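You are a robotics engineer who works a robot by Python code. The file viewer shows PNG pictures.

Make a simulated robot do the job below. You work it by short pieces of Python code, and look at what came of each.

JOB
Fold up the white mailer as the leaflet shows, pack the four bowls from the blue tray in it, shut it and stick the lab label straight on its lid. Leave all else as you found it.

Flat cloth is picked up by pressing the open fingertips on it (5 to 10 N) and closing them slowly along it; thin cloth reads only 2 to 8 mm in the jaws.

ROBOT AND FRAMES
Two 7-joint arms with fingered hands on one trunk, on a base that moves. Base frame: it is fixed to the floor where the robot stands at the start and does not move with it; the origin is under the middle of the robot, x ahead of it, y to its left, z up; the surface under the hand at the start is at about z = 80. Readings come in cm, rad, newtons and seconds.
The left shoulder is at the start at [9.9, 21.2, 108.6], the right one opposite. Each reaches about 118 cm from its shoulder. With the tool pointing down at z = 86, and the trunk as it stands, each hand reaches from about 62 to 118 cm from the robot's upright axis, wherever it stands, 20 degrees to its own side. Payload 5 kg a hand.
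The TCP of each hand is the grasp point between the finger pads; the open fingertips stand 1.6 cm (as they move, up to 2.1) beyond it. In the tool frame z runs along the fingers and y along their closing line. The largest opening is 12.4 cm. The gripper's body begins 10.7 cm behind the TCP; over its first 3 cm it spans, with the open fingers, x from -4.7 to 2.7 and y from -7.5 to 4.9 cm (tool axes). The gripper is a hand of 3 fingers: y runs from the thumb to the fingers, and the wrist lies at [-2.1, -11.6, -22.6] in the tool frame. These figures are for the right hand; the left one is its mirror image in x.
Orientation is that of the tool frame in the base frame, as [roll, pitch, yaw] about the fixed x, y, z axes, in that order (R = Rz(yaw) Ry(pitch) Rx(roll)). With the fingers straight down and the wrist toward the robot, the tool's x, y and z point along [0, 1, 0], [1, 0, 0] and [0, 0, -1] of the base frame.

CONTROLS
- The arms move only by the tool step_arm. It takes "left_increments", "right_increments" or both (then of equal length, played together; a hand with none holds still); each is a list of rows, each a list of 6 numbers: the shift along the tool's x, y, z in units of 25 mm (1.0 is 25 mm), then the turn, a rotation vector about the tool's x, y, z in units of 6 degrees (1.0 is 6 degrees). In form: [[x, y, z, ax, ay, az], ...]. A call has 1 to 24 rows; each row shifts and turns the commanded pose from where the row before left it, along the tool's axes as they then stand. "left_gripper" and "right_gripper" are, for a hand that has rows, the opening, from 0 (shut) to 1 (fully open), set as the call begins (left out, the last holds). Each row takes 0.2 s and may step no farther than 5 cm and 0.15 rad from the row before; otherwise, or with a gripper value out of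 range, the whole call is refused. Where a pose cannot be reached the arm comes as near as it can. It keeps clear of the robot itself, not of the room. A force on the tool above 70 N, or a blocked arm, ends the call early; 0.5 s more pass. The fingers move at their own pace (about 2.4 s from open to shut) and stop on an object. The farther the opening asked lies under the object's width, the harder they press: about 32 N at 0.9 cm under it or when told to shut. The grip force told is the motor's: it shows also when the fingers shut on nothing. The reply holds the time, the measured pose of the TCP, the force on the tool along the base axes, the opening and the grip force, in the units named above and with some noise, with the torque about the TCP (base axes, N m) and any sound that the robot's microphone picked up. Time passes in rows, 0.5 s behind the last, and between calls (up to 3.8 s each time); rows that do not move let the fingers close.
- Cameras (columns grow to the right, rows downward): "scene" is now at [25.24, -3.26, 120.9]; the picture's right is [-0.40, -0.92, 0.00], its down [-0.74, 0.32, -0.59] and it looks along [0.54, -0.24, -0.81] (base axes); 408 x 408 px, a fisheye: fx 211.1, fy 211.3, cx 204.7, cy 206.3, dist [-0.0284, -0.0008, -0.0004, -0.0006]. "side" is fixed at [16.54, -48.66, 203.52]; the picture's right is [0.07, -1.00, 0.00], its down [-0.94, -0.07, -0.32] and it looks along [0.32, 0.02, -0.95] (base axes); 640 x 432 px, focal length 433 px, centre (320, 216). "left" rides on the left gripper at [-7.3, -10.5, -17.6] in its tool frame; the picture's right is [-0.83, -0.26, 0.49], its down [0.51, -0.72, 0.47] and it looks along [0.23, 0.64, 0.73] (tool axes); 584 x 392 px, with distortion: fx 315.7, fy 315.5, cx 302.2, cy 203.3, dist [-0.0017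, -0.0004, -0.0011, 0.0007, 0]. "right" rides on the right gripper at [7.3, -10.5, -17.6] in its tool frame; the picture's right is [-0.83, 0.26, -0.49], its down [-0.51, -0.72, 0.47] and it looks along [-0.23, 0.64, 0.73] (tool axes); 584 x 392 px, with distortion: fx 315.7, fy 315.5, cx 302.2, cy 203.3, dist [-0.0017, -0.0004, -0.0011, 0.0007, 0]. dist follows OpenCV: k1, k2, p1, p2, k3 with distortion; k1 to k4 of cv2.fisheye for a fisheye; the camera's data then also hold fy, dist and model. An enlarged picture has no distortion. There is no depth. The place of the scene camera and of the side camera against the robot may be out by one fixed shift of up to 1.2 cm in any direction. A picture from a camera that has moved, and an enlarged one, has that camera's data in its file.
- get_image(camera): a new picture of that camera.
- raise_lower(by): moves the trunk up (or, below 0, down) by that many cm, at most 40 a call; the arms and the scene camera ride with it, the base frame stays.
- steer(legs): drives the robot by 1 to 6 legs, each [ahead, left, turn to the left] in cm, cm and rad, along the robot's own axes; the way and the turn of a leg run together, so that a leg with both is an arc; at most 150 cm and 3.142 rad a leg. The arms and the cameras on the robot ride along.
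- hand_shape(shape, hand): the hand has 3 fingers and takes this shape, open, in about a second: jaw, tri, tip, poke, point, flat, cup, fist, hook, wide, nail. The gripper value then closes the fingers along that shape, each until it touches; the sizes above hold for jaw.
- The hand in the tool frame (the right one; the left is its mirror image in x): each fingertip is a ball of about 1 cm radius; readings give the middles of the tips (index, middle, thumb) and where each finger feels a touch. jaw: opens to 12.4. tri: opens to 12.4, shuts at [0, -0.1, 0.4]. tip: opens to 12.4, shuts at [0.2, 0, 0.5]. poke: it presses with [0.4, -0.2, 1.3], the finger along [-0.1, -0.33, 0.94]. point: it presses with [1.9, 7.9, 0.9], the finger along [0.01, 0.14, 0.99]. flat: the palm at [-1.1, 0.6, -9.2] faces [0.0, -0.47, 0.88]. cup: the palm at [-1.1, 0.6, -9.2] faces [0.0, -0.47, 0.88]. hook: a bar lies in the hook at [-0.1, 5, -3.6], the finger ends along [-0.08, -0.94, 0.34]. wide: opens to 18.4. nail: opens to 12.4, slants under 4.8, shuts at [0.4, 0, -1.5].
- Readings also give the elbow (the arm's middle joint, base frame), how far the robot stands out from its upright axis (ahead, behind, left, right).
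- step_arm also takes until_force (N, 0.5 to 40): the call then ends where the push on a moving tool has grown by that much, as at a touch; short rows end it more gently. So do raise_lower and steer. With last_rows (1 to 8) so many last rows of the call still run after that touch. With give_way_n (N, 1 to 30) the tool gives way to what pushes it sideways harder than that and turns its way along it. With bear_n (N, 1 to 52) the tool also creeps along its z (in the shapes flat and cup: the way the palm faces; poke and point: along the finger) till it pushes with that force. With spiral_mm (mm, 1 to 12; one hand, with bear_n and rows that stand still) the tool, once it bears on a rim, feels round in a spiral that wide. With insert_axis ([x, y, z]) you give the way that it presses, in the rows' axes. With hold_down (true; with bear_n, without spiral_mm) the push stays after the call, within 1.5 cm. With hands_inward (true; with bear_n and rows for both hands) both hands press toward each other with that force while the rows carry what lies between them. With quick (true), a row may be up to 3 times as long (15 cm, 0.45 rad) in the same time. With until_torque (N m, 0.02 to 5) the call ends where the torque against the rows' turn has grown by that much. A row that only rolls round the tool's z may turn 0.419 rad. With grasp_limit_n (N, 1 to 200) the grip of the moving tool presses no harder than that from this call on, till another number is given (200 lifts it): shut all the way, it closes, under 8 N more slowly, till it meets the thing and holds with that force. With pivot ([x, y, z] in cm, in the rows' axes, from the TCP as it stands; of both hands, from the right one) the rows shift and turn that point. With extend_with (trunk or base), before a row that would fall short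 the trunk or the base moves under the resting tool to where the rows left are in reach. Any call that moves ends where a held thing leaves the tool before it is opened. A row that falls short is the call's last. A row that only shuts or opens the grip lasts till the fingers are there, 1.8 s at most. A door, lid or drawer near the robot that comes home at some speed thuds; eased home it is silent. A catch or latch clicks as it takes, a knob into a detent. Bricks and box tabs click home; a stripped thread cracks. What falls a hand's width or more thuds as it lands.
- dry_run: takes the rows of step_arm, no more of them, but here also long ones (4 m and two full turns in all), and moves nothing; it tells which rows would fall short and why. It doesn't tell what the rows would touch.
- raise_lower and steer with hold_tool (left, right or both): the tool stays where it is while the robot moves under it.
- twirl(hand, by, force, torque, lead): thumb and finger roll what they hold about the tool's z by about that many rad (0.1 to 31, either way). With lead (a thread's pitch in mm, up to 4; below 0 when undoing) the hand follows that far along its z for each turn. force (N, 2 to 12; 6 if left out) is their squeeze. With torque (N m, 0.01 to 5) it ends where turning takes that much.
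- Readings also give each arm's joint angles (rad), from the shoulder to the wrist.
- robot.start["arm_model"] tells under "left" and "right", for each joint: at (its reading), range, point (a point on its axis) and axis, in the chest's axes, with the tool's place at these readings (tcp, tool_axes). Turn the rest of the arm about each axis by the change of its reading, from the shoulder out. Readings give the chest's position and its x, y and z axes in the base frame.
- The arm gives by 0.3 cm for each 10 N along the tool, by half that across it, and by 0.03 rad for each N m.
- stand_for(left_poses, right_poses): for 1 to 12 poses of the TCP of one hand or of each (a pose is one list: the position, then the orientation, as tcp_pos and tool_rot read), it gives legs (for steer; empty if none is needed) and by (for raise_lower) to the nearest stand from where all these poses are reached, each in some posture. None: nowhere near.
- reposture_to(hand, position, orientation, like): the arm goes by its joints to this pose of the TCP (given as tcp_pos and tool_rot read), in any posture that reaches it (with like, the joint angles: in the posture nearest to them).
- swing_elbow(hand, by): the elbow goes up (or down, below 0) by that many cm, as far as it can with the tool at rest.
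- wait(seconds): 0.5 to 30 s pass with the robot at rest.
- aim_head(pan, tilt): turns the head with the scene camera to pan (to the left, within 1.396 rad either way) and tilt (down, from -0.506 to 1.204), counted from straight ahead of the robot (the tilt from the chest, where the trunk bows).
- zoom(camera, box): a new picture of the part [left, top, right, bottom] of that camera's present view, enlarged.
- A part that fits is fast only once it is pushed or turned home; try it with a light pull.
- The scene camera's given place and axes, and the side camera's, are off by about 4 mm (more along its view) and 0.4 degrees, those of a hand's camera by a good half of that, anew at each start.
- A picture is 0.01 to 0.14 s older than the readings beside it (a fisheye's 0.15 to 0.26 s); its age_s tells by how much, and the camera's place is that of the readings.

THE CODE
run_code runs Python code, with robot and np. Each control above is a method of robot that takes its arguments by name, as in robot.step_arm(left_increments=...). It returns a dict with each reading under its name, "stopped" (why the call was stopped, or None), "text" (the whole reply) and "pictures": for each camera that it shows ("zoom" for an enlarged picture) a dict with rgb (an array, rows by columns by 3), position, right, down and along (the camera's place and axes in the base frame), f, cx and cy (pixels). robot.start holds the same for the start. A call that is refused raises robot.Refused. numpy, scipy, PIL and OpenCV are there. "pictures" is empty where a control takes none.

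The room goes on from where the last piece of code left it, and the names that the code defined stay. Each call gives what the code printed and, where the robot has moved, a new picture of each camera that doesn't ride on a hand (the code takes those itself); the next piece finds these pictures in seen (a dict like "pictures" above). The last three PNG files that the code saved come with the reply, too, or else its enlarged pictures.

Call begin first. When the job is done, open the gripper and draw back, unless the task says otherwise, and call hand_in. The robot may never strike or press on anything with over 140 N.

Request:
begin()

```text
The code runs in /workdir/runs/start0.
t: 0.0
left_tcp_pos: [69.2, 18.17, 98.41]
left_tool_rot: [-3.141, 0.001, 1.571]
left_ft_force: [-0.1, 0.1, 0.1]
left_wrist_torque: [-0.02, 0.01, 0.02]
left_opening: 12.36
left_grasp_force: 0.0
left_shape: jaw
left_fingertips: [[-0.92, 7.16, 0.35], [1.56, 7.24, 0.48], [0.07, -7.24, 0.13]]
left_joint angles: [1.623, 0.661, -0.524, 2.173, 0.834, -2.011, 0.84]
left_elbow: [43.72, 49.14, 89.85]
right_tcp_pos: [55.82, -41.03, 104.56]
right_tool_rot: [3.14, 0.0, 1.571]
right_ft_force: [0.9, 0.7, -0.7]
right_wrist_torque: [0.02, -0.04, -0.04]
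right_opening: 12.35
right_grasp_force: 0.1
right_shape: jaw
right_fingertips: [[0.88, 7.05, 0.45], [-1.59, 7.16, 0.45], [-0.03, -7.25, 0.19]]
right_joint angles: [1.026, 1.998, -0.148, 2.286, 1.639, -0.993, 0.719]
right_elbow: [5.62, -64.83, 127.87]
trunk travel left (down, up): [-27.5, 28.8]
robot x, y, heading: [0.23, -0.19, -0.0]
stands out: [78.8, 29.7, 58.3, 74.5]
chest position: [8.21, -0.06, 109.72]
chest axes: [[0.8074, 0.0, -0.59], [0.0, 1.0, 0.0], [0.59, 0.0, 0.8074]]
head pan, tilt: [-0.412, 0.935]
at 0 s; pictures: scene, side
```

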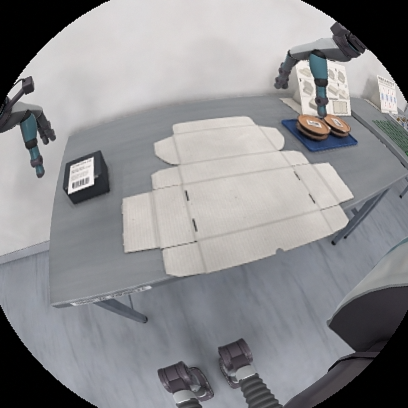

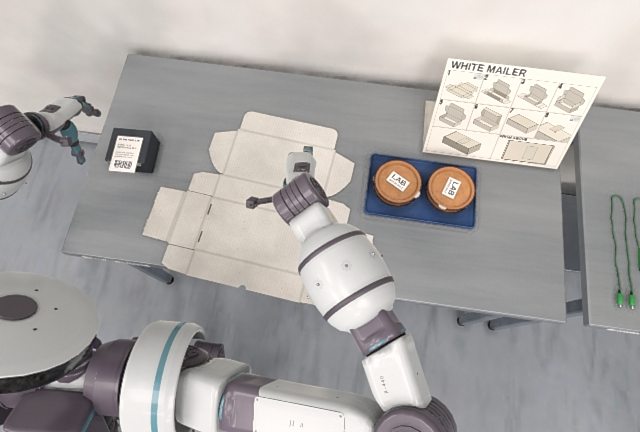

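```python
from PIL import Image
import numpy as np, cv2
def save(p,name,scale=1):
    im=Image.fromarray(np.asarray(p['rgb']).astype(np.uint8))
    if scale!=1: im=im.resize((int(im.width*scale),int(im.height*scale)),Image.LANCZOS)
    im.save(name)
r=robot.zoom(camera='side',box=[420,50,610,180])
p=r['pictures']['zoom']; print(p['rgb'].shape, {k:v for k,v in p.items() if k!='rgb'})
save(p,'z1.png')
print(robot.start.keys())
print(robot.start['arm_model'])
```

```text
(432, 640, 3) {'position': array([ 16.54, -48.66, 203.52]), 'right': array([ 0.074 , -0.9973,  0.    ]), 'down': array([-0.9448, -0.0701, -0.32  ]), 'along': array([ 0.3192,  0.0237, -0.9474]), 'f': 1439.3, 'cx': -328.0, 'cy': 551.6, 'age_s': 0.059}
dict_keys(['stopped', 'text', 't', 'left_tcp_pos', 'left_tool_rot', 'left_ft_force', 'left_wrist_torque', 'left_opening', 'left_grasp_force', 'left_shape', 'left_fingertips', 'left_joint angles', 'left_elbow', 'right_tcp_pos', 'right_tool_rot', 'right_ft_force', 'right_wrist_torque', 'right_opening', 'right_grasp_force', 'right_shape', 'right_fingertips', 'right_joint angles', 'right_elbow', 'trunk travel left (down, up)', 'robot x, y, heading', 'stands out', 'chest position', 'chest axes', 'head pan, tilt', 'pictures', 'arm_model'])
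{'left': {'at': [1.62368, 0.66113, -0.52412, 2.17328, 0.83339, -2.0101, 0.83898], 'range': [[-1.15192, 2.96706], [-0.40143, 2.56563], [-2.56563, 2.56563], [0.03491, 2.51327], [-2.86234, 2.86234], [-2.00713, 2.00713], [-3.00197, 3.00197]], 'point': [[2.0, 12.79, 0.0], [2.0, 21.17, 0.0], [13.31, 29.98, 0.6], [40.65, 49.13, 5.16], [40.24, 40.62, 16.99], [33.28, 20.4, 38.08], [38.54, 20.4, 36.48]], 'axis': [[0.0, -1.0, 0.0], [-0.0528, 0.0, 0.9986], [-0.7882, -0.614, -0.0417], [0.5573, -0.6834, -0.4716], [0.2316, 0.6734, -0.7021], [-0.2156, -0.6682, -0.7121], [-0.9571, -0.0001, 0.2899]], 'slides': [False, False, False, False, False, False, False], 'tcp': [55.93, 18.27, 26.7], 'tool_axes': [[-0.0001, 1.0, 0.0], [0.8075, 0.0001, 0.5899], [0.5899, 0.0001, -0.8075]]}, 'right': {'at': [1.02643, 1.9991, -0.14783, 2.28656, 1.63939, -0.99239, 0.71838], 'range': [[-1.15192, 2.96706], [-0.40143, 2.56563], [-2.56563, 2.56563], [0.03491, 2.51327], [-2.86234, 2.86234], [-2.00713, 2.00713], [-3.00197, 3.00197]], 'point': [[2.0, -12.8, 0.0], [2.0, -21.17, 0.0], [-3.1, -34.23, 3.09], [-12.74, -64.91, 13.08], [-2.25, -59.74, 21.78], [18.95, -43.2, 35.14], [24.22, -43.2, 33.55]], 'axis': [[0.0, -1.0, 0.0], [-0.5179, 0.0, -0.8555], [-0.3553, -0.9097, 0.2151], [-0.6935, 0.4108, 0.5919], [0.7061, 0.5508, 0.4451], [0.1904, -0.753, 0.6299], [0.9571, -0.0003, -0.2897]], 'slides': [False, False, False, False, False, False, False], 'tcp': [41.61, -41.07, 23.77], 'tool_axes': [[0.0003, 1.0, 0.0001], [0.8073, -0.0003, 0.5901], [0.5901, -0.0001, -0.8073]]}}
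at 0 s; pictures: z1.png
```

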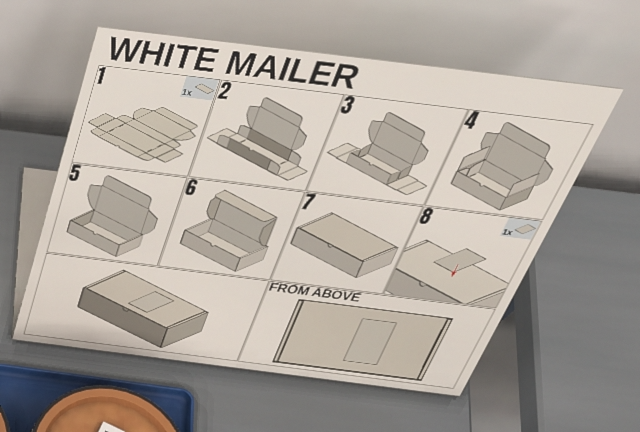

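```python
for i,b in enumerate([[438,65,522,121],[515,72,600,129],[430,92,520,152]]):
    r=robot.zoom(camera='side',box=b); save(r['pictures']['zoom'],f'z{i}.png',1.6)
```

```text
at 0 s; pictures: z0.png, z1.png, z2.png
```

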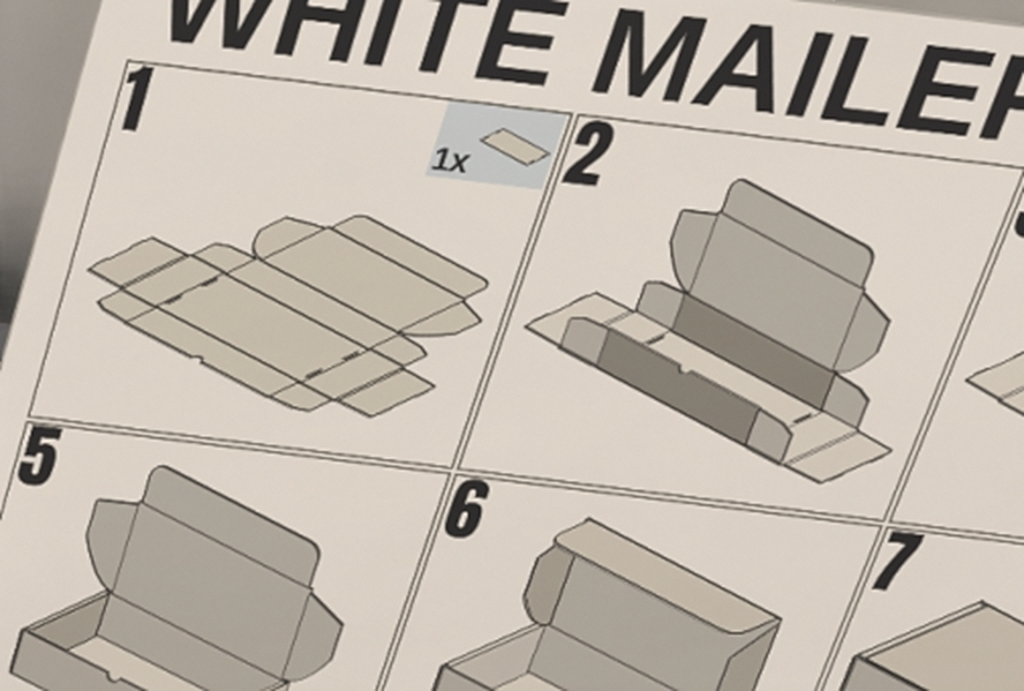

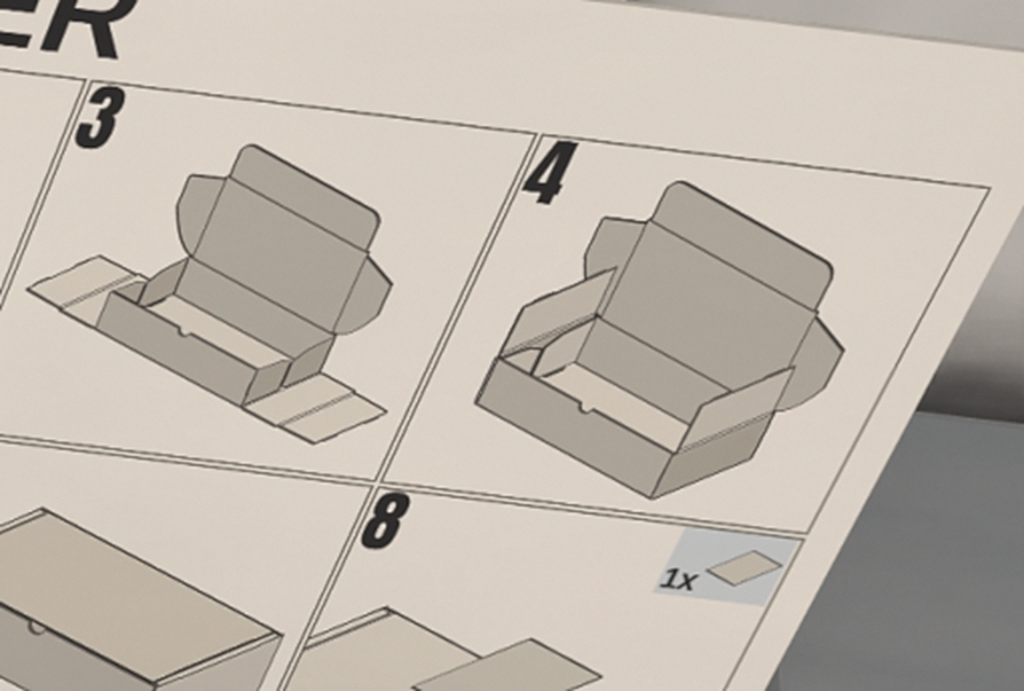

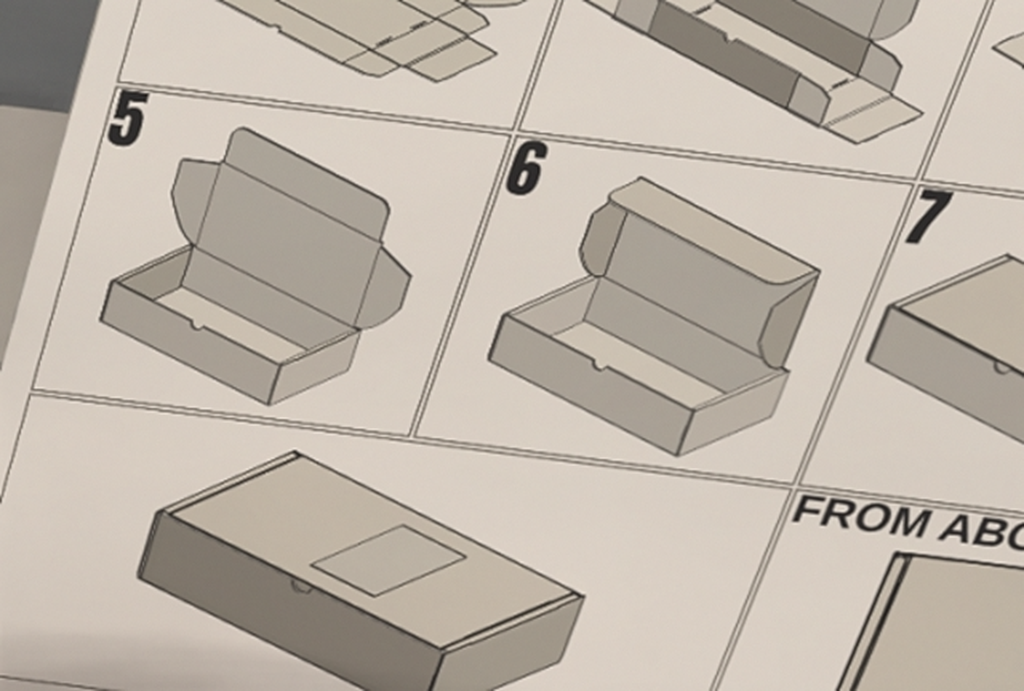

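```python
for i,b in enumerate([[490,105,590,172],[355,145,485,233],[90,115,180,176]]):
    r=robot.zoom(camera='side',box=b); save(r['pictures']['zoom'],f'z{i}.png',1.6)
```

```text
at 0 s; pictures: z0.png, z1.png, z2.png
```

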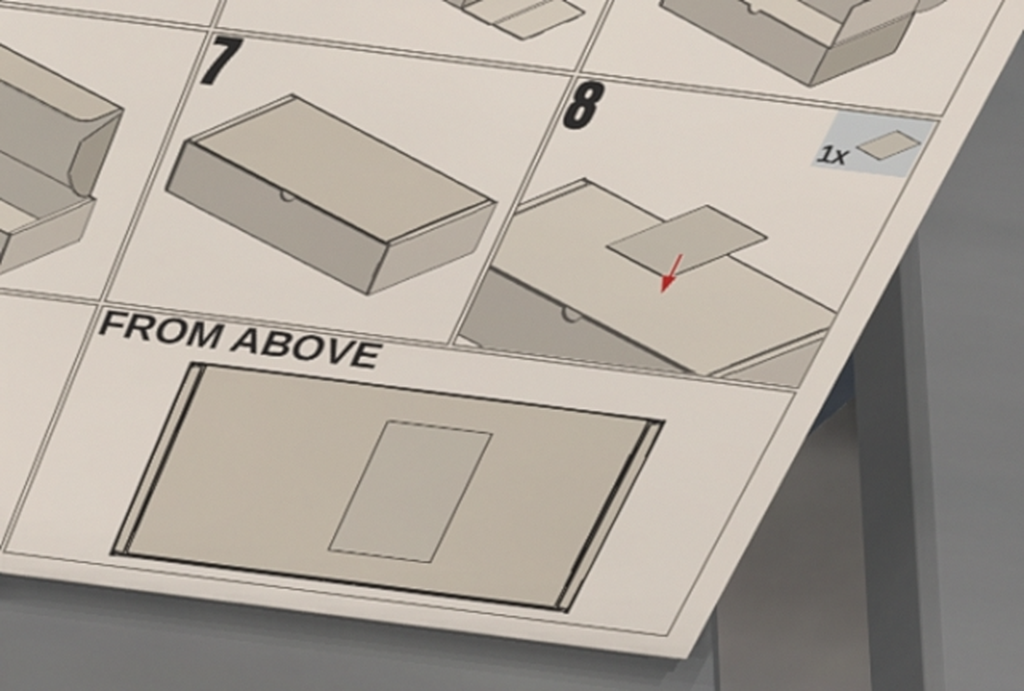

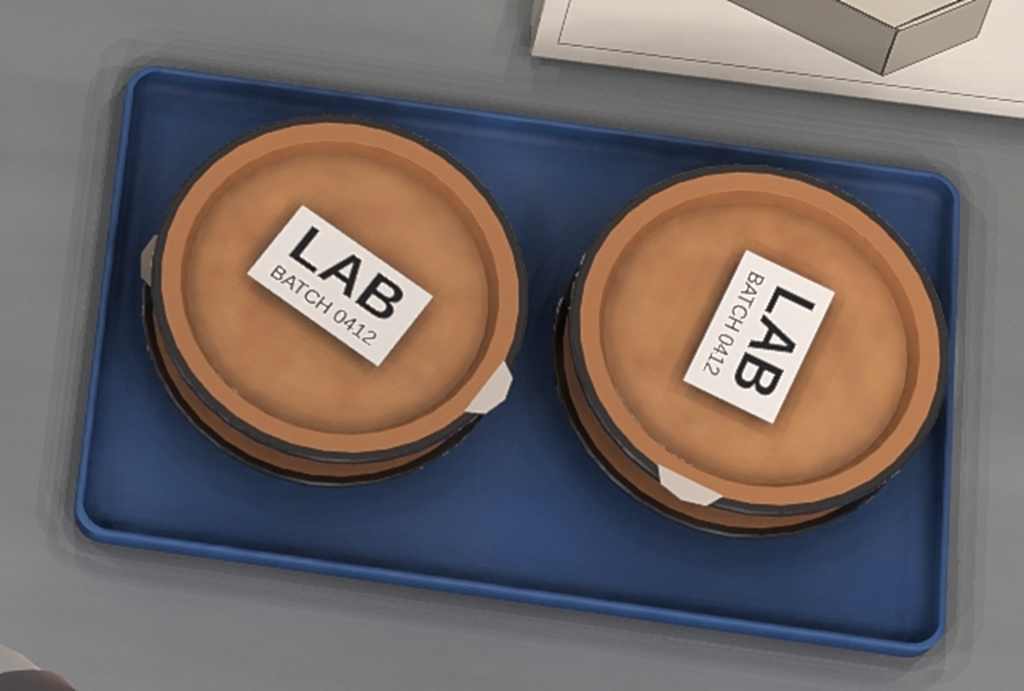

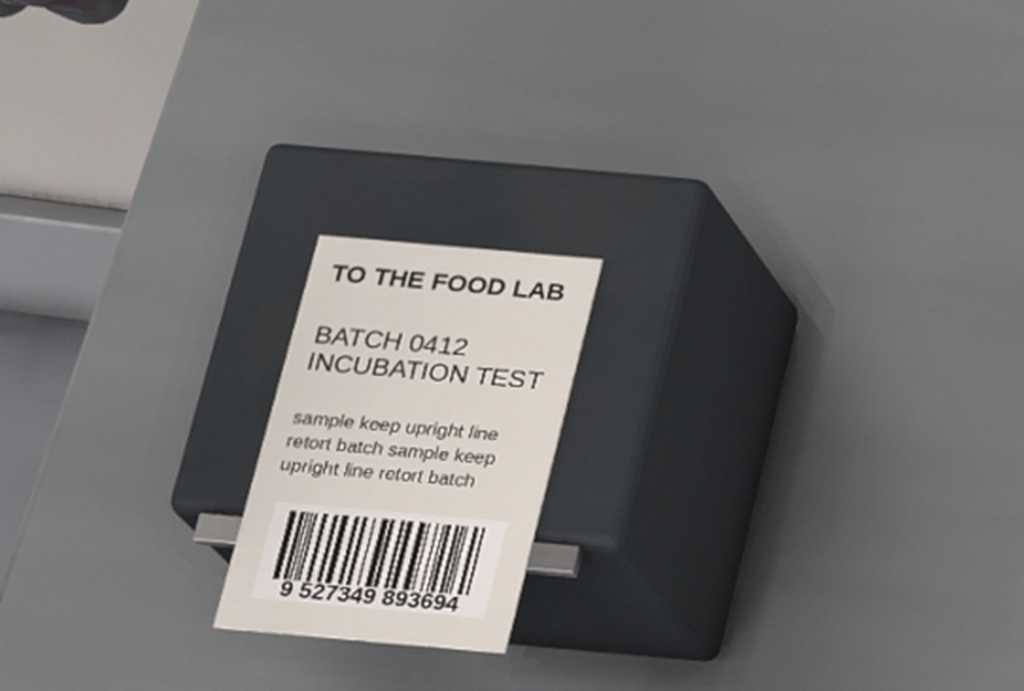

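```python
from scipy.spatial.transform import Rotation as Rot, Slerp
np.set_printoptions(precision=2,suppress=True,linewidth=160)
r=robot.get_image(camera='left'); pl=r['pictures']['left']; save(pl,'l.png',1.5)
r=robot.get_image(camera='right'); pr=r['pictures']['right']; save(pr,'r.png',1.5)
print({k:v for k,v in pr.items() if k!='rgb'})
print(r.keys()); print(r['text'])
r=robot.zoom(camera='scene',box=[110,90,370,300]); save(r['pictures']['zoom'],'z.png',2.2)
print({k:v for k,v in r['pictures']['zoom'].items() if k!='rgb'})
print({k:v for k,v in robot.start['pictures']['scene'].items() if k!='rgb'})
```

```text
{'position': array([ 45.41, -33.92, 122.05]), 'right': array([ 0.26, -0.83,  0.49]), 'down': array([-0.72, -0.51, -0.47]), 'along': array([ 0.64, -0.23, -0.73]), 'f': 315.7, 'cx': 302.2, 'cy': 203.3, 'fy': 315.5, 'dist': array([-0., -0., -0.,  0.,  0.]), 'model': 'radial', 'age_s': 0.048}
dict_keys(['stopped', 'text', 'taken', 'pictures'])
taken
{'position': array([ 25.24,  -3.26, 120.9 ]), 'right': array([-0.4 , -0.92,  0.  ]), 'down': array([-0.74,  0.32, -0.59]), 'along': array([ 0.54, -0.24, -0.81]), 'f': 227.8, 'cx': 126.3, 'cy': 228.5, 'age_s': 0.241}
{'position': array([ 25.24,  -3.26, 120.9 ]), 'right': array([-0.4 , -0.92,  0.  ]), 'down': array([-0.74,  0.32, -0.59]), 'along': array([ 0.54, -0.24, -0.81]), 'f': 211.1, 'cx': 204.7, 'cy': 206.3, 'fy': 211.3, 'dist': array([-0.03, -0.  , -0.  , -0.  ]), 'model': 'fisheye', 'age_s': 0.241}
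at 0 s; pictures: l.png, r.png, z.png
```

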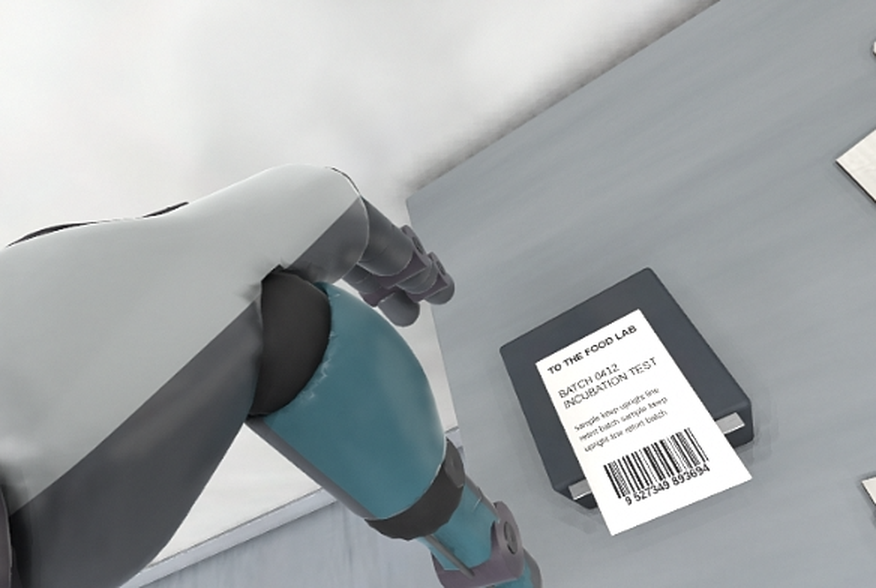

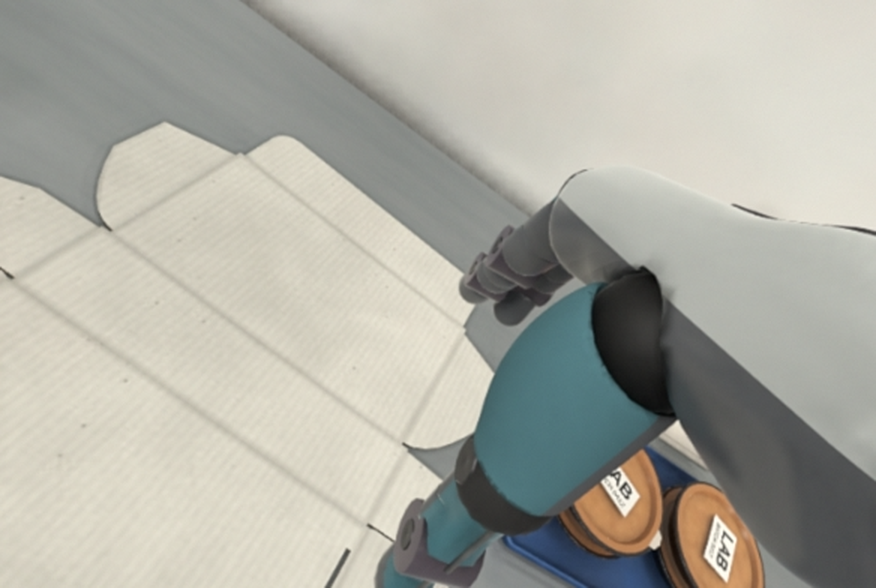

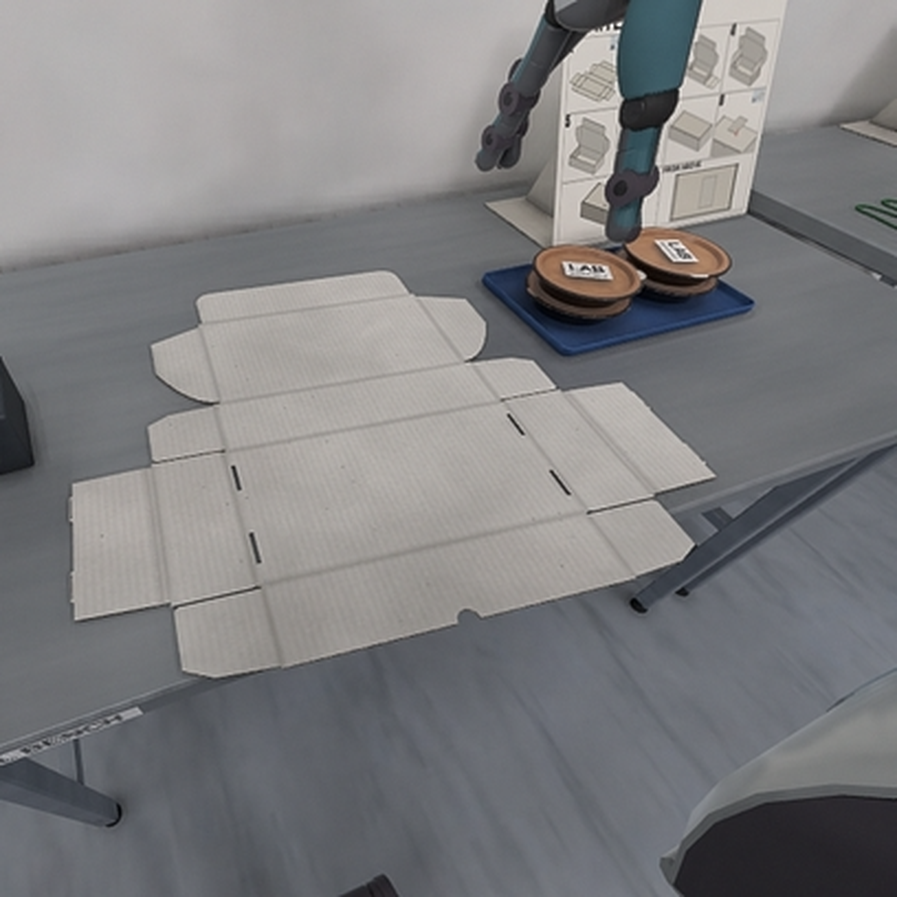

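```python
lib = r'''
import numpy as np, cv2, time
from PIL import Image, ImageDraw
from scipy.spatial.transform import Rotation as Rot, Slerp
A=lambda *a: np.array(a if len(a)>1 else a[0],float)
def unit(v):
    v=np.asarray(v,float); return v/np.linalg.norm(v)
def save(p,name,scale=1):
    a=p['rgb'] if isinstance(p,dict) else p
    im=Image.fromarray(np.asarray(a).astype(np.uint8))
    if scale!=1: im=im.resize((int(im.width*scale),int(im.height*scale)),Image.LANCZOS)
    im.save(name)
def camR(p):
    M=np.array([p['right'],p['down'],p['along']],float)
    u,s,vt=np.linalg.svd(M); return u@vt
def proj(p,P):
    P=np.asarray(P,float); sh=P.shape[:-1]
    X=(P.reshape(-1,3)-np.asarray(p['position']))@camR(p).T
    fx=p['f']; fy=p.get('fy',fx)
    m=p.get('model',None)
    if m=='fisheye':
        k=p['dist']; r=np.hypot(X[:,0],X[:,1])+1e-12; th=np.arctan2(r,X[:,2])
        td=th*(1+k[0]*th**2+k[1]*th**4+k[2]*th**6+k[3]*th**8)
        x=X[:,0]/r*td; y=X[:,1]/r*td
    else:
        z=np.maximum(X[:,2],1e-3); x=X[:,0]/z; y=X[:,1]/z
        if m=='radial':
            k=p['dist']; r2=np.minimum(x*x+y*y,9); c=1+k[0]*r2+k[1]*r2*r2
            x,y=x*c+2*k[2]*x*y+k[3]*(r2+2*x*x), y*c+k[2]*(r2+2*y*y)+2*k[3]*x*y
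    return np.stack([fx*x+p['cx'],fy*y+p['cy']],-1).reshape(sh+(2,))
def ray(p,u,v):
    fx=p['f']; fy=p.get('fy',fx); x=(u-p['cx'])/fx; y=(v-p['cy'])/fy
    if p.get('model')=='fisheye':
        k=p['dist']; td=np.hypot(x,y)+1e-12; th=td
        for _ in range(10): th=td/(1+k[0]*th**2+k[1]*th**4+k[2]*th**6+k[3]*th**8)
        d=np.array([x/td*np.sin(th),y/td*np.sin(th),np.cos(th)])
    else: d=np.array([x,y,1.])
    return unit(camR(p).T@d)
def onz(p,u,v,z):
    d=ray(p,u,v); o=np.asarray(p['position'],float); return o+d*(z-o[2])/d[2]
def onplane(p,u,v,p0,n):
    d=ray(p,u,v); o=np.asarray(p['position'],float); return o+d*np.dot(np.asarray(p0)-o,n)/np.dot(d,n)
def tri(obs):
    M=np.zeros((3,3)); b=np.zeros(3)
    for p,u,v in obs:
        d=ray(p,u,v); Q=np.eye(3)-np.outer(d,d); M+=Q; b+=Q@np.asarray(p['position'])
    X=np.linalg.solve(M,b)
    res=[np.linalg.norm(np.cross(X-np.asarray(p['position']),ray(p,u,v))) for p,u,v in obs]
    return X,np.round(res,2)
def ortho(p,x0,x1,y0,y1,z,s=15,grid=5,T=None):
    # up = +x, left = +y ; T: optional function mapping local -> base
    H=int((x1-x0)*s); W=int((y1-y0)*s)
    xs=x1-(np.arange(H)+.5)/s; ys=y1-(np.arange(W)+.5)/s
    G=np.stack(np.broadcast_arrays(xs[:,None],ys[None,:],z),-1).astype(float)
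    if T is not None: G=T(G)
    uv=proj(p,G).astype(np.float32)
    im=cv2.remap(np.asarray(p['rgb']).astype(np.uint8),uv[...,0]-0.5,uv[...,1]-0.5,cv2.INTER_CUBIC)
    im=np.ascontiguousarray(im)
    if grid:
        for x in np.arange(np.ceil(x0/grid)*grid,x1,grid):
            v=int((x1-x)*s); cv2.putText(im,'%g'%x,(2,v+4),0,0.42,(255,0,0),1,cv2.LINE_AA)
            for y in np.arange(np.ceil(y0/grid)*grid,y1,grid):
                u=int((y1-y)*s); cv2.drawMarker(im,(u,v),(255,0,0),cv2.MARKER_CROSS,5,1)
        for y in np.arange(np.ceil(y0/grid)*grid,y1,grid):
            u=int((y1-y)*s); cv2.putText(im,'%g'%y,(u-12,12),0,0.42,(255,0,0),1,cv2.LINE_AA)
    return im
'''
open('lib1.py','w').write(lib); exec(lib)
zs=robot.zoom(camera='scene',box=[110,90,370,300])['pictures']['zoom']
zd=robot.zoom(camera='side',box=[120,95,410,310])['pictures']['zoom']
save(ortho(zs,35,90,-55,15,80.2,14),'a.png'); save(ortho(zd,35,90,-55,15,80.2,14),'b.png'); save(ortho(pr,35,90,-55,15,80.2,14),'c.png')
```

```text
at 0 s; pictures: a.png, b.png, c.png
```

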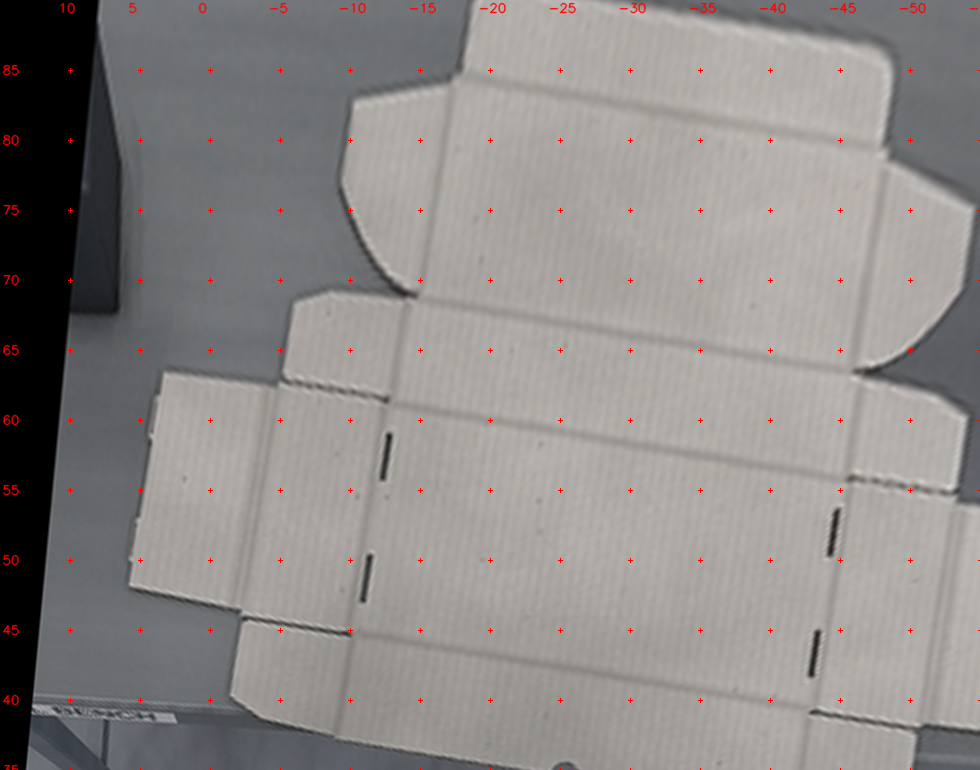

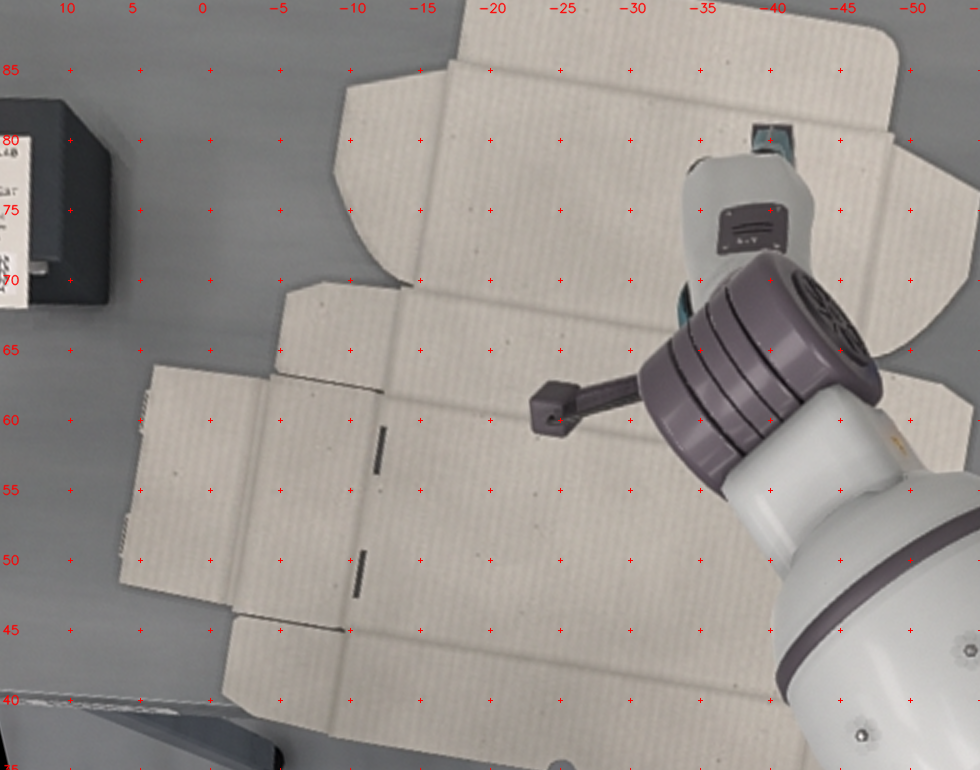

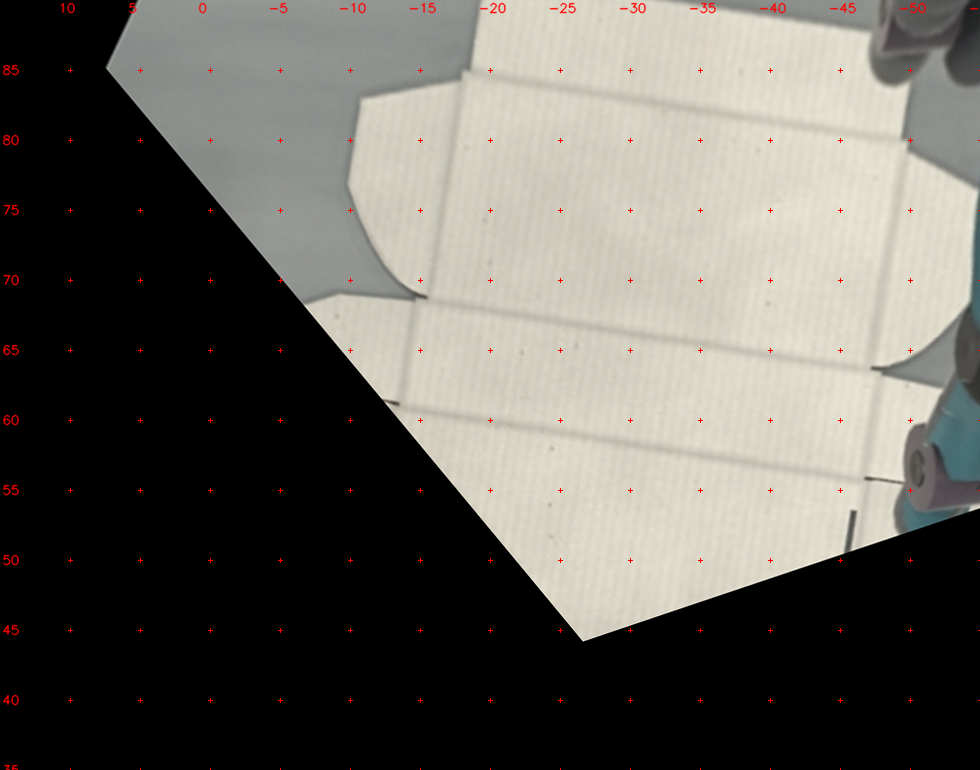

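```python
ims=[]
for pan,tilt in [(1.39,0.7),(-1.39,0.7),(0,1.2),(0,0.2)]:
    r=robot.aim_head(pan=pan,tilt=tilt)
    ims.append(robot.get_image(camera='scene')['pictures']['scene']['rgb'])
print(r['text'])
save(np.vstack([np.hstack(ims[:2]),np.hstack(ims[2:])]),'a.png',1.3)
r=robot.aim_head(pan=-0.41,tilt=0.93)
```

```text
t: 8.7
left_tcp_pos: [69.2, 18.17, 98.41]
left_tool_rot: [-3.141, 0.001, 1.571]
left_ft_force: [0.3, 0.5, -0.3]
left_wrist_torque: [0.02, 0.0, 0.0]
left_opening: 12.36
left_grasp_force: 0.1
left_shape: jaw
left_fingertips: [[-0.92, 7.16, 0.35], [1.56, 7.24, 0.48], [0.07, -7.24, 0.13]]
left_joint angles: [1.623, 0.661, -0.524, 2.173, 0.834, -2.011, 0.84]
left_elbow: [43.72, 49.14, 89.85]
right_tcp_pos: [55.82, -41.03, 104.56]
right_tool_rot: [3.14, 0.0, 1.571]
right_ft_force: [-0.2, -0.6, -0.1]
right_wrist_torque: [0.02, 0.0, -0.01]
right_opening: 12.35
right_grasp_force: 0.0
right_shape: jaw
right_fingertips: [[0.88, 7.05, 0.45], [-1.59, 7.16, 0.45], [-0.03, -7.25, 0.19]]
right_joint angles: [1.026, 1.998, -0.148, 2.286, 1.639, -0.993, 0.719]
right_elbow: [5.62, -64.83, 127.87]
trunk travel left (down, up): [-27.5, 28.8]
robot x, y, heading: [0.23, -0.19, -0.0]
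stands out: [78.8, 29.7, 58.3, 74.5]
chest position: [8.21, -0.06, 109.72]
chest axes: [[0.8074, 0.0, -0.59], [0.0, 1.0, 0.0], [0.59, 0.0, 0.8074]]
head pan, tilt: [0.0, 0.199]
at 10 s; pictures: scene, side, a.png
```

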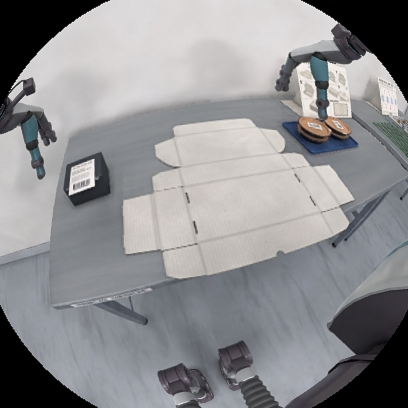

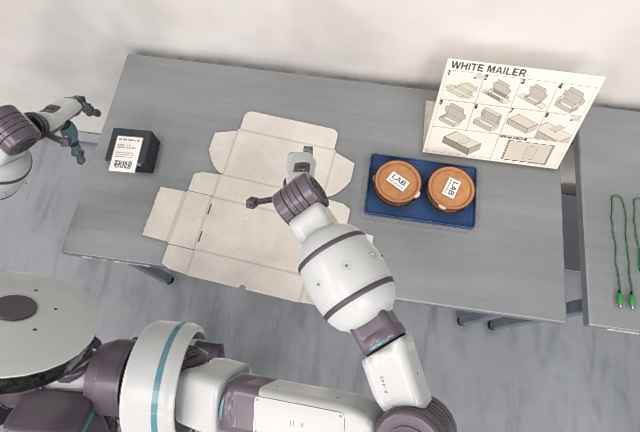

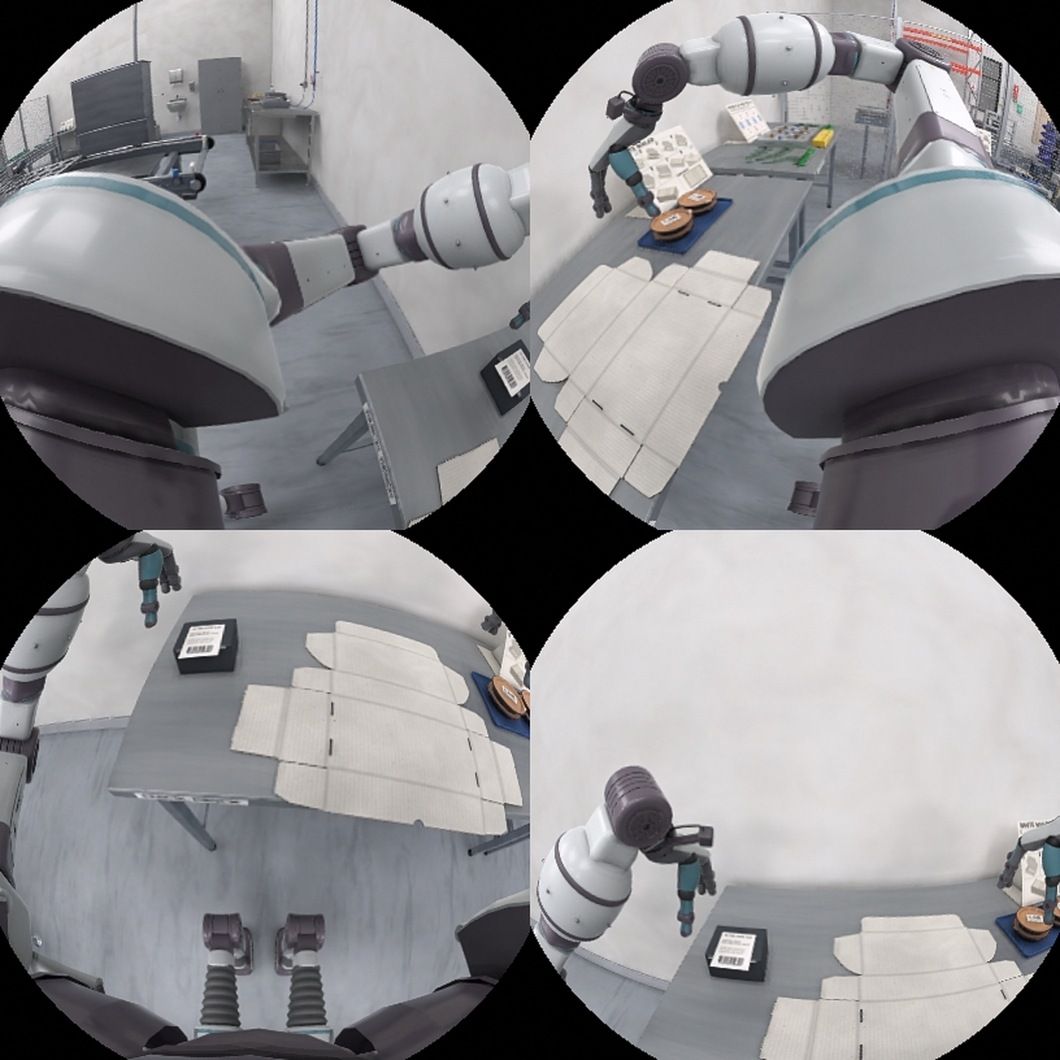

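```python
lib2 = r'''
S={}
def upd(r):
    for k,v in r.items():
        if k not in('pictures',): S[k]=v
    return r
def Rof(h): return Rot.from_euler('xyz',S[h+'_tool_rot']).as_matrix()
def Pof(h): return np.array(S[h+'_tcp_pos'],float)
def Fof(h): return np.array(S[h+'_ft_force'],float)
def tips(h): return Pof(h)+np.array(S[h+'_fingertips'])@Rof(h).T
def rv(axis,deg): return Rot.from_rotvec(unit(axis)*np.radians(deg)).as_matrix()
def Rx(d): return rv([1,0,0],d)
def Ry(d): return rv([0,1,0],d)
def Rz(d): return rv([0,0,1],d)
RD=np.array([[0,1,0],[1,0,0],[0,0,-1.]]).T
def Ryz(y,z):
    z=unit(z); y=np.asarray(y,float); y=unit(y-z*np.dot(y,z)); return np.array([np.cross(y,z),y,z]).T
def eul(R): return Rot.from_matrix(R).as_euler('xyz')
def ang(R0,R1): return np.linalg.norm(Rot.from_matrix(R0.T@R1).as_rotvec())
def interp(p0,R0,p1,R1,n,piv=None):
    piv=np.zeros(3) if piv is None else np.asarray(piv,float)
    w=Rot.from_matrix(R0.T@R1).as_rotvec(); a=p0+R0@piv; b=p1+R1@piv; out=[]
    for i in range(1,n+1):
        t=i/n; R=R0@Rot.from_rotvec(w*t).as_matrix(); out.append((a+(b-a)*t-R@piv,R))
    return out
def torows(p,R,poses):
    rows=[]
    for q,Q in poses:
        rows.append([float(x) for x in np.r_[R.T@(q-p)/2.5,Rot.from_matrix(R.T@Q).as_rotvec()/np.radians(6)]]); p,R=q,Q
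    return rows
def nsteps(p0,R0,p1,R1,step,rstep): return max(1,int(np.ceil(np.linalg.norm(p1-p0)/step-1e-6)),int(np.ceil(ang(R0,R1)/rstep-1e-6)))
def brief(r=None):
    if r is not None and r.get('stopped'): print('STOPPED:',r['stopped'])
    for h in('left','right'):
        print(' ',h[0].upper(),'p',Pof(h),'F',Fof(h),'T',np.array(S[h+'_wrist_torque']),'open',S[h+'_opening'],'grip',S[h+'_grasp_force'],S[h+'_shape'],'touch',S.get(h+'_touch',''))
KNOWN=None
def extra(r):
    for l in r['text'].split('\n'):
        k=l.split(':')[0]
        if k in('t','trunk travel left (down, up)','robot x, y, heading','stands out','chest position','chest axes','head pan, tilt'): continue
        if k.startswith(('left_','right_')) and k.split('_',1)[1] in('tcp_pos','tool_rot','ft_force','wrist_torque','opening','grasp_force','shape','fingertips','joint angles','elbow'): continue
        if l.strip(): print('  >',l)
def play(paths,grip=None,quiet=False,start=None,**kw):
    # paths: {hand:[(p,R),...]} absolute poses, played from the measured pose
    rows={}
    for h,ps in paths.items():
        p0,R0=(Pof(h),Rof(h)) if not(start and h in start) else start[h]
        rows[h]=torows(p0,R0,ps)
    n=max(len(v) for v in rows.values())
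    for h in rows: rows[h]+= [[0]*6]*(n-len(rows[h]))
    k=int(np.ceil(n/24)); m=int(np.ceil(n/k))
    for i in range(0,n,m):
        a={h+'_increments':rows[h][i:i+m] for h in rows}
        if grip and i==0:
            for h,g in grip.items(): a[h+'_gripper']=float(g)
        r=upd(robot.step_arm(**a,**kw)); extra(r)
        if r['stopped']: break
    if not quiet: brief()
    return r
def line(h,p=None,R=None,step=3.0,rstep=0.11,n=None,piv=None,frm=None):
    p0,R0=(Pof(h),Rof(h)) if frm is None else frm
    p=p0 if p is None else np.asarray(p,float); R=R0 if R is None else R
    return interp(p0,R0,p,R,n or nsteps(p0,R0,p,R,step,rstep),piv)
def mv(h,p=None,R=None,g=None,step=3.0,rstep=0.11,n=None,piv=None,**kw):
    return play({h:line(h,p,R,step,rstep,n,piv)},grip=None if g is None else {h:g},**kw)
def mv2(pl,Rl,pr,Rr,gl=None,gr=None,step=3.0,rstep=0.11,**kw):
    n=max(len(line('left',pl,Rl,step,rstep)),len(line('right',pr,Rr,step,rstep)))
    g={h:v for h,v in(('left',gl),('right',gr)) if v is not None}
    return play({'left':line('left',pl,Rl,n=n),'right':line('right',pr,Rr,n=n)},grip=g,**kw)
def rel(h,d,**kw): return mv(h,Pof(h)+np.asarray(d,float),**kw)
def grip(h,g,n=2,**kw):
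    r=upd(robot.step_arm(**{h+'_increments':[[0]*6]*n,h+'_gripper':float(g)},**kw)); extra(r); brief(); return r
def dry(h,poses):
    rows=torows(Pof(h),Rof(h),poses)
    r=robot.dry_run(**{h+'_increments':rows}); return r['text']
def shot(cam,name=None,scale=1.5):
    p=robot.get_image(camera=cam)['pictures'][cam]
    if name: save(p,name,scale)
    return p
def zm(cam,box,name=None,scale=1.5):
    p=robot.zoom(camera=cam,box=[int(x) for x in box])['pictures']['zoom']
    if name: save(p,name,scale)
    return p
def zat(cam,P,half,name=None,scale=1.5):
    p=shot(cam); H,W=p['rgb'].shape[:2]; u,v=proj(p,np.asarray(P,float))
    d=np.linalg.norm(np.asarray(P)-p['position']); hw=min(p['f']*half/d,W/2); hh=hw*H/W
    u=np.clip(u,hw,W-hw); v=np.clip(v,hh,H-hh)
    return zm(cam,[u-hw,v-hh,u+hw,v+hh],name,scale)
def shape(h,s):
    r=upd(robot.hand_shape(shape=s,hand=h)); extra(r); return r
def look(P):
    x,y,th=S['robot x, y, heading']; p=shot('scene'); d=np.asarray(P,float)-p['position']
    pan=np.arctan2(d[1],d[0])-th; tilt=np.arctan2(-d[2],np.hypot(d[0],d[1]))
    cur=np.arcsin(-p['along'][2]); off=cur-S['head pan, tilt'][1]
    return upd(robot.aim_head(pan=float(np.clip(pan,-1.39,1.39)),tilt=float(np.clip(tilt-off,-0.5,1.2))))
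'''
open('lib2.py','w').write(lib2); exec(lib2)
upd(r)
r=upd(robot.steer(legs=[[-28,0,0]])); extra(r); print(S['robot x, y, heading'])
r=upd(robot.steer(legs=[[0,-22,0]])); extra(r); print(S['robot x, y, heading']); brief()
look([55,-28,80])
print(S['chest position'],S['chest axes'],S['head pan, tilt'])
```

```text
[-28.22, 0.31, 0.001]
[-28.25, -21.51, 0.003]
  L p [41.1  -2.95 98.27] F [ 0.4  0.4 -0.1] T [-0.02 -0.01 -0.02] open 12.36 grip 0.1 jaw touch 
  R p [ 27.98 -62.41 104.36] F [0.  0.1 0.8] T [-0.02 -0.01  0.02] open 12.35 grip 0.1 jaw touch 
[-19.58, -21.63, 109.82] [[0.8074, 0.003, -0.59], [-0.0037, 1.0, 0.0], [0.59, 0.0022, 0.8074]] [-0.063, 0.618]
at 17 s; pictures: scene, side
```

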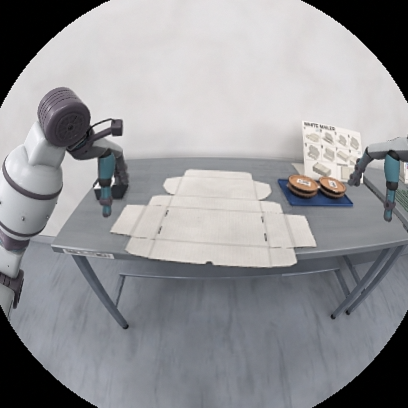

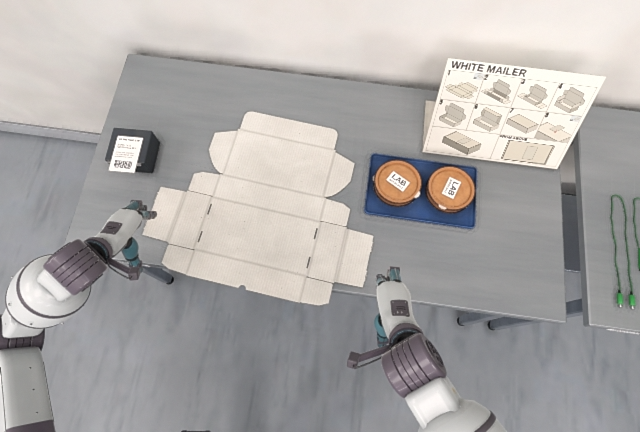

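```python
zd=zm('side',[120,95,410,310]); side0=shot('side')
save(ortho(zd,28,98,-65,10,80.2,14),'a.png')
save(ortho(side0,25,115,-125,35,80.0,7,grid=10),'b.png')
zs=zm('scene',[100,155,325,280],'c.png',2.5)
```

```text
at 17 s; pictures: a.png, b.png, c.png
```

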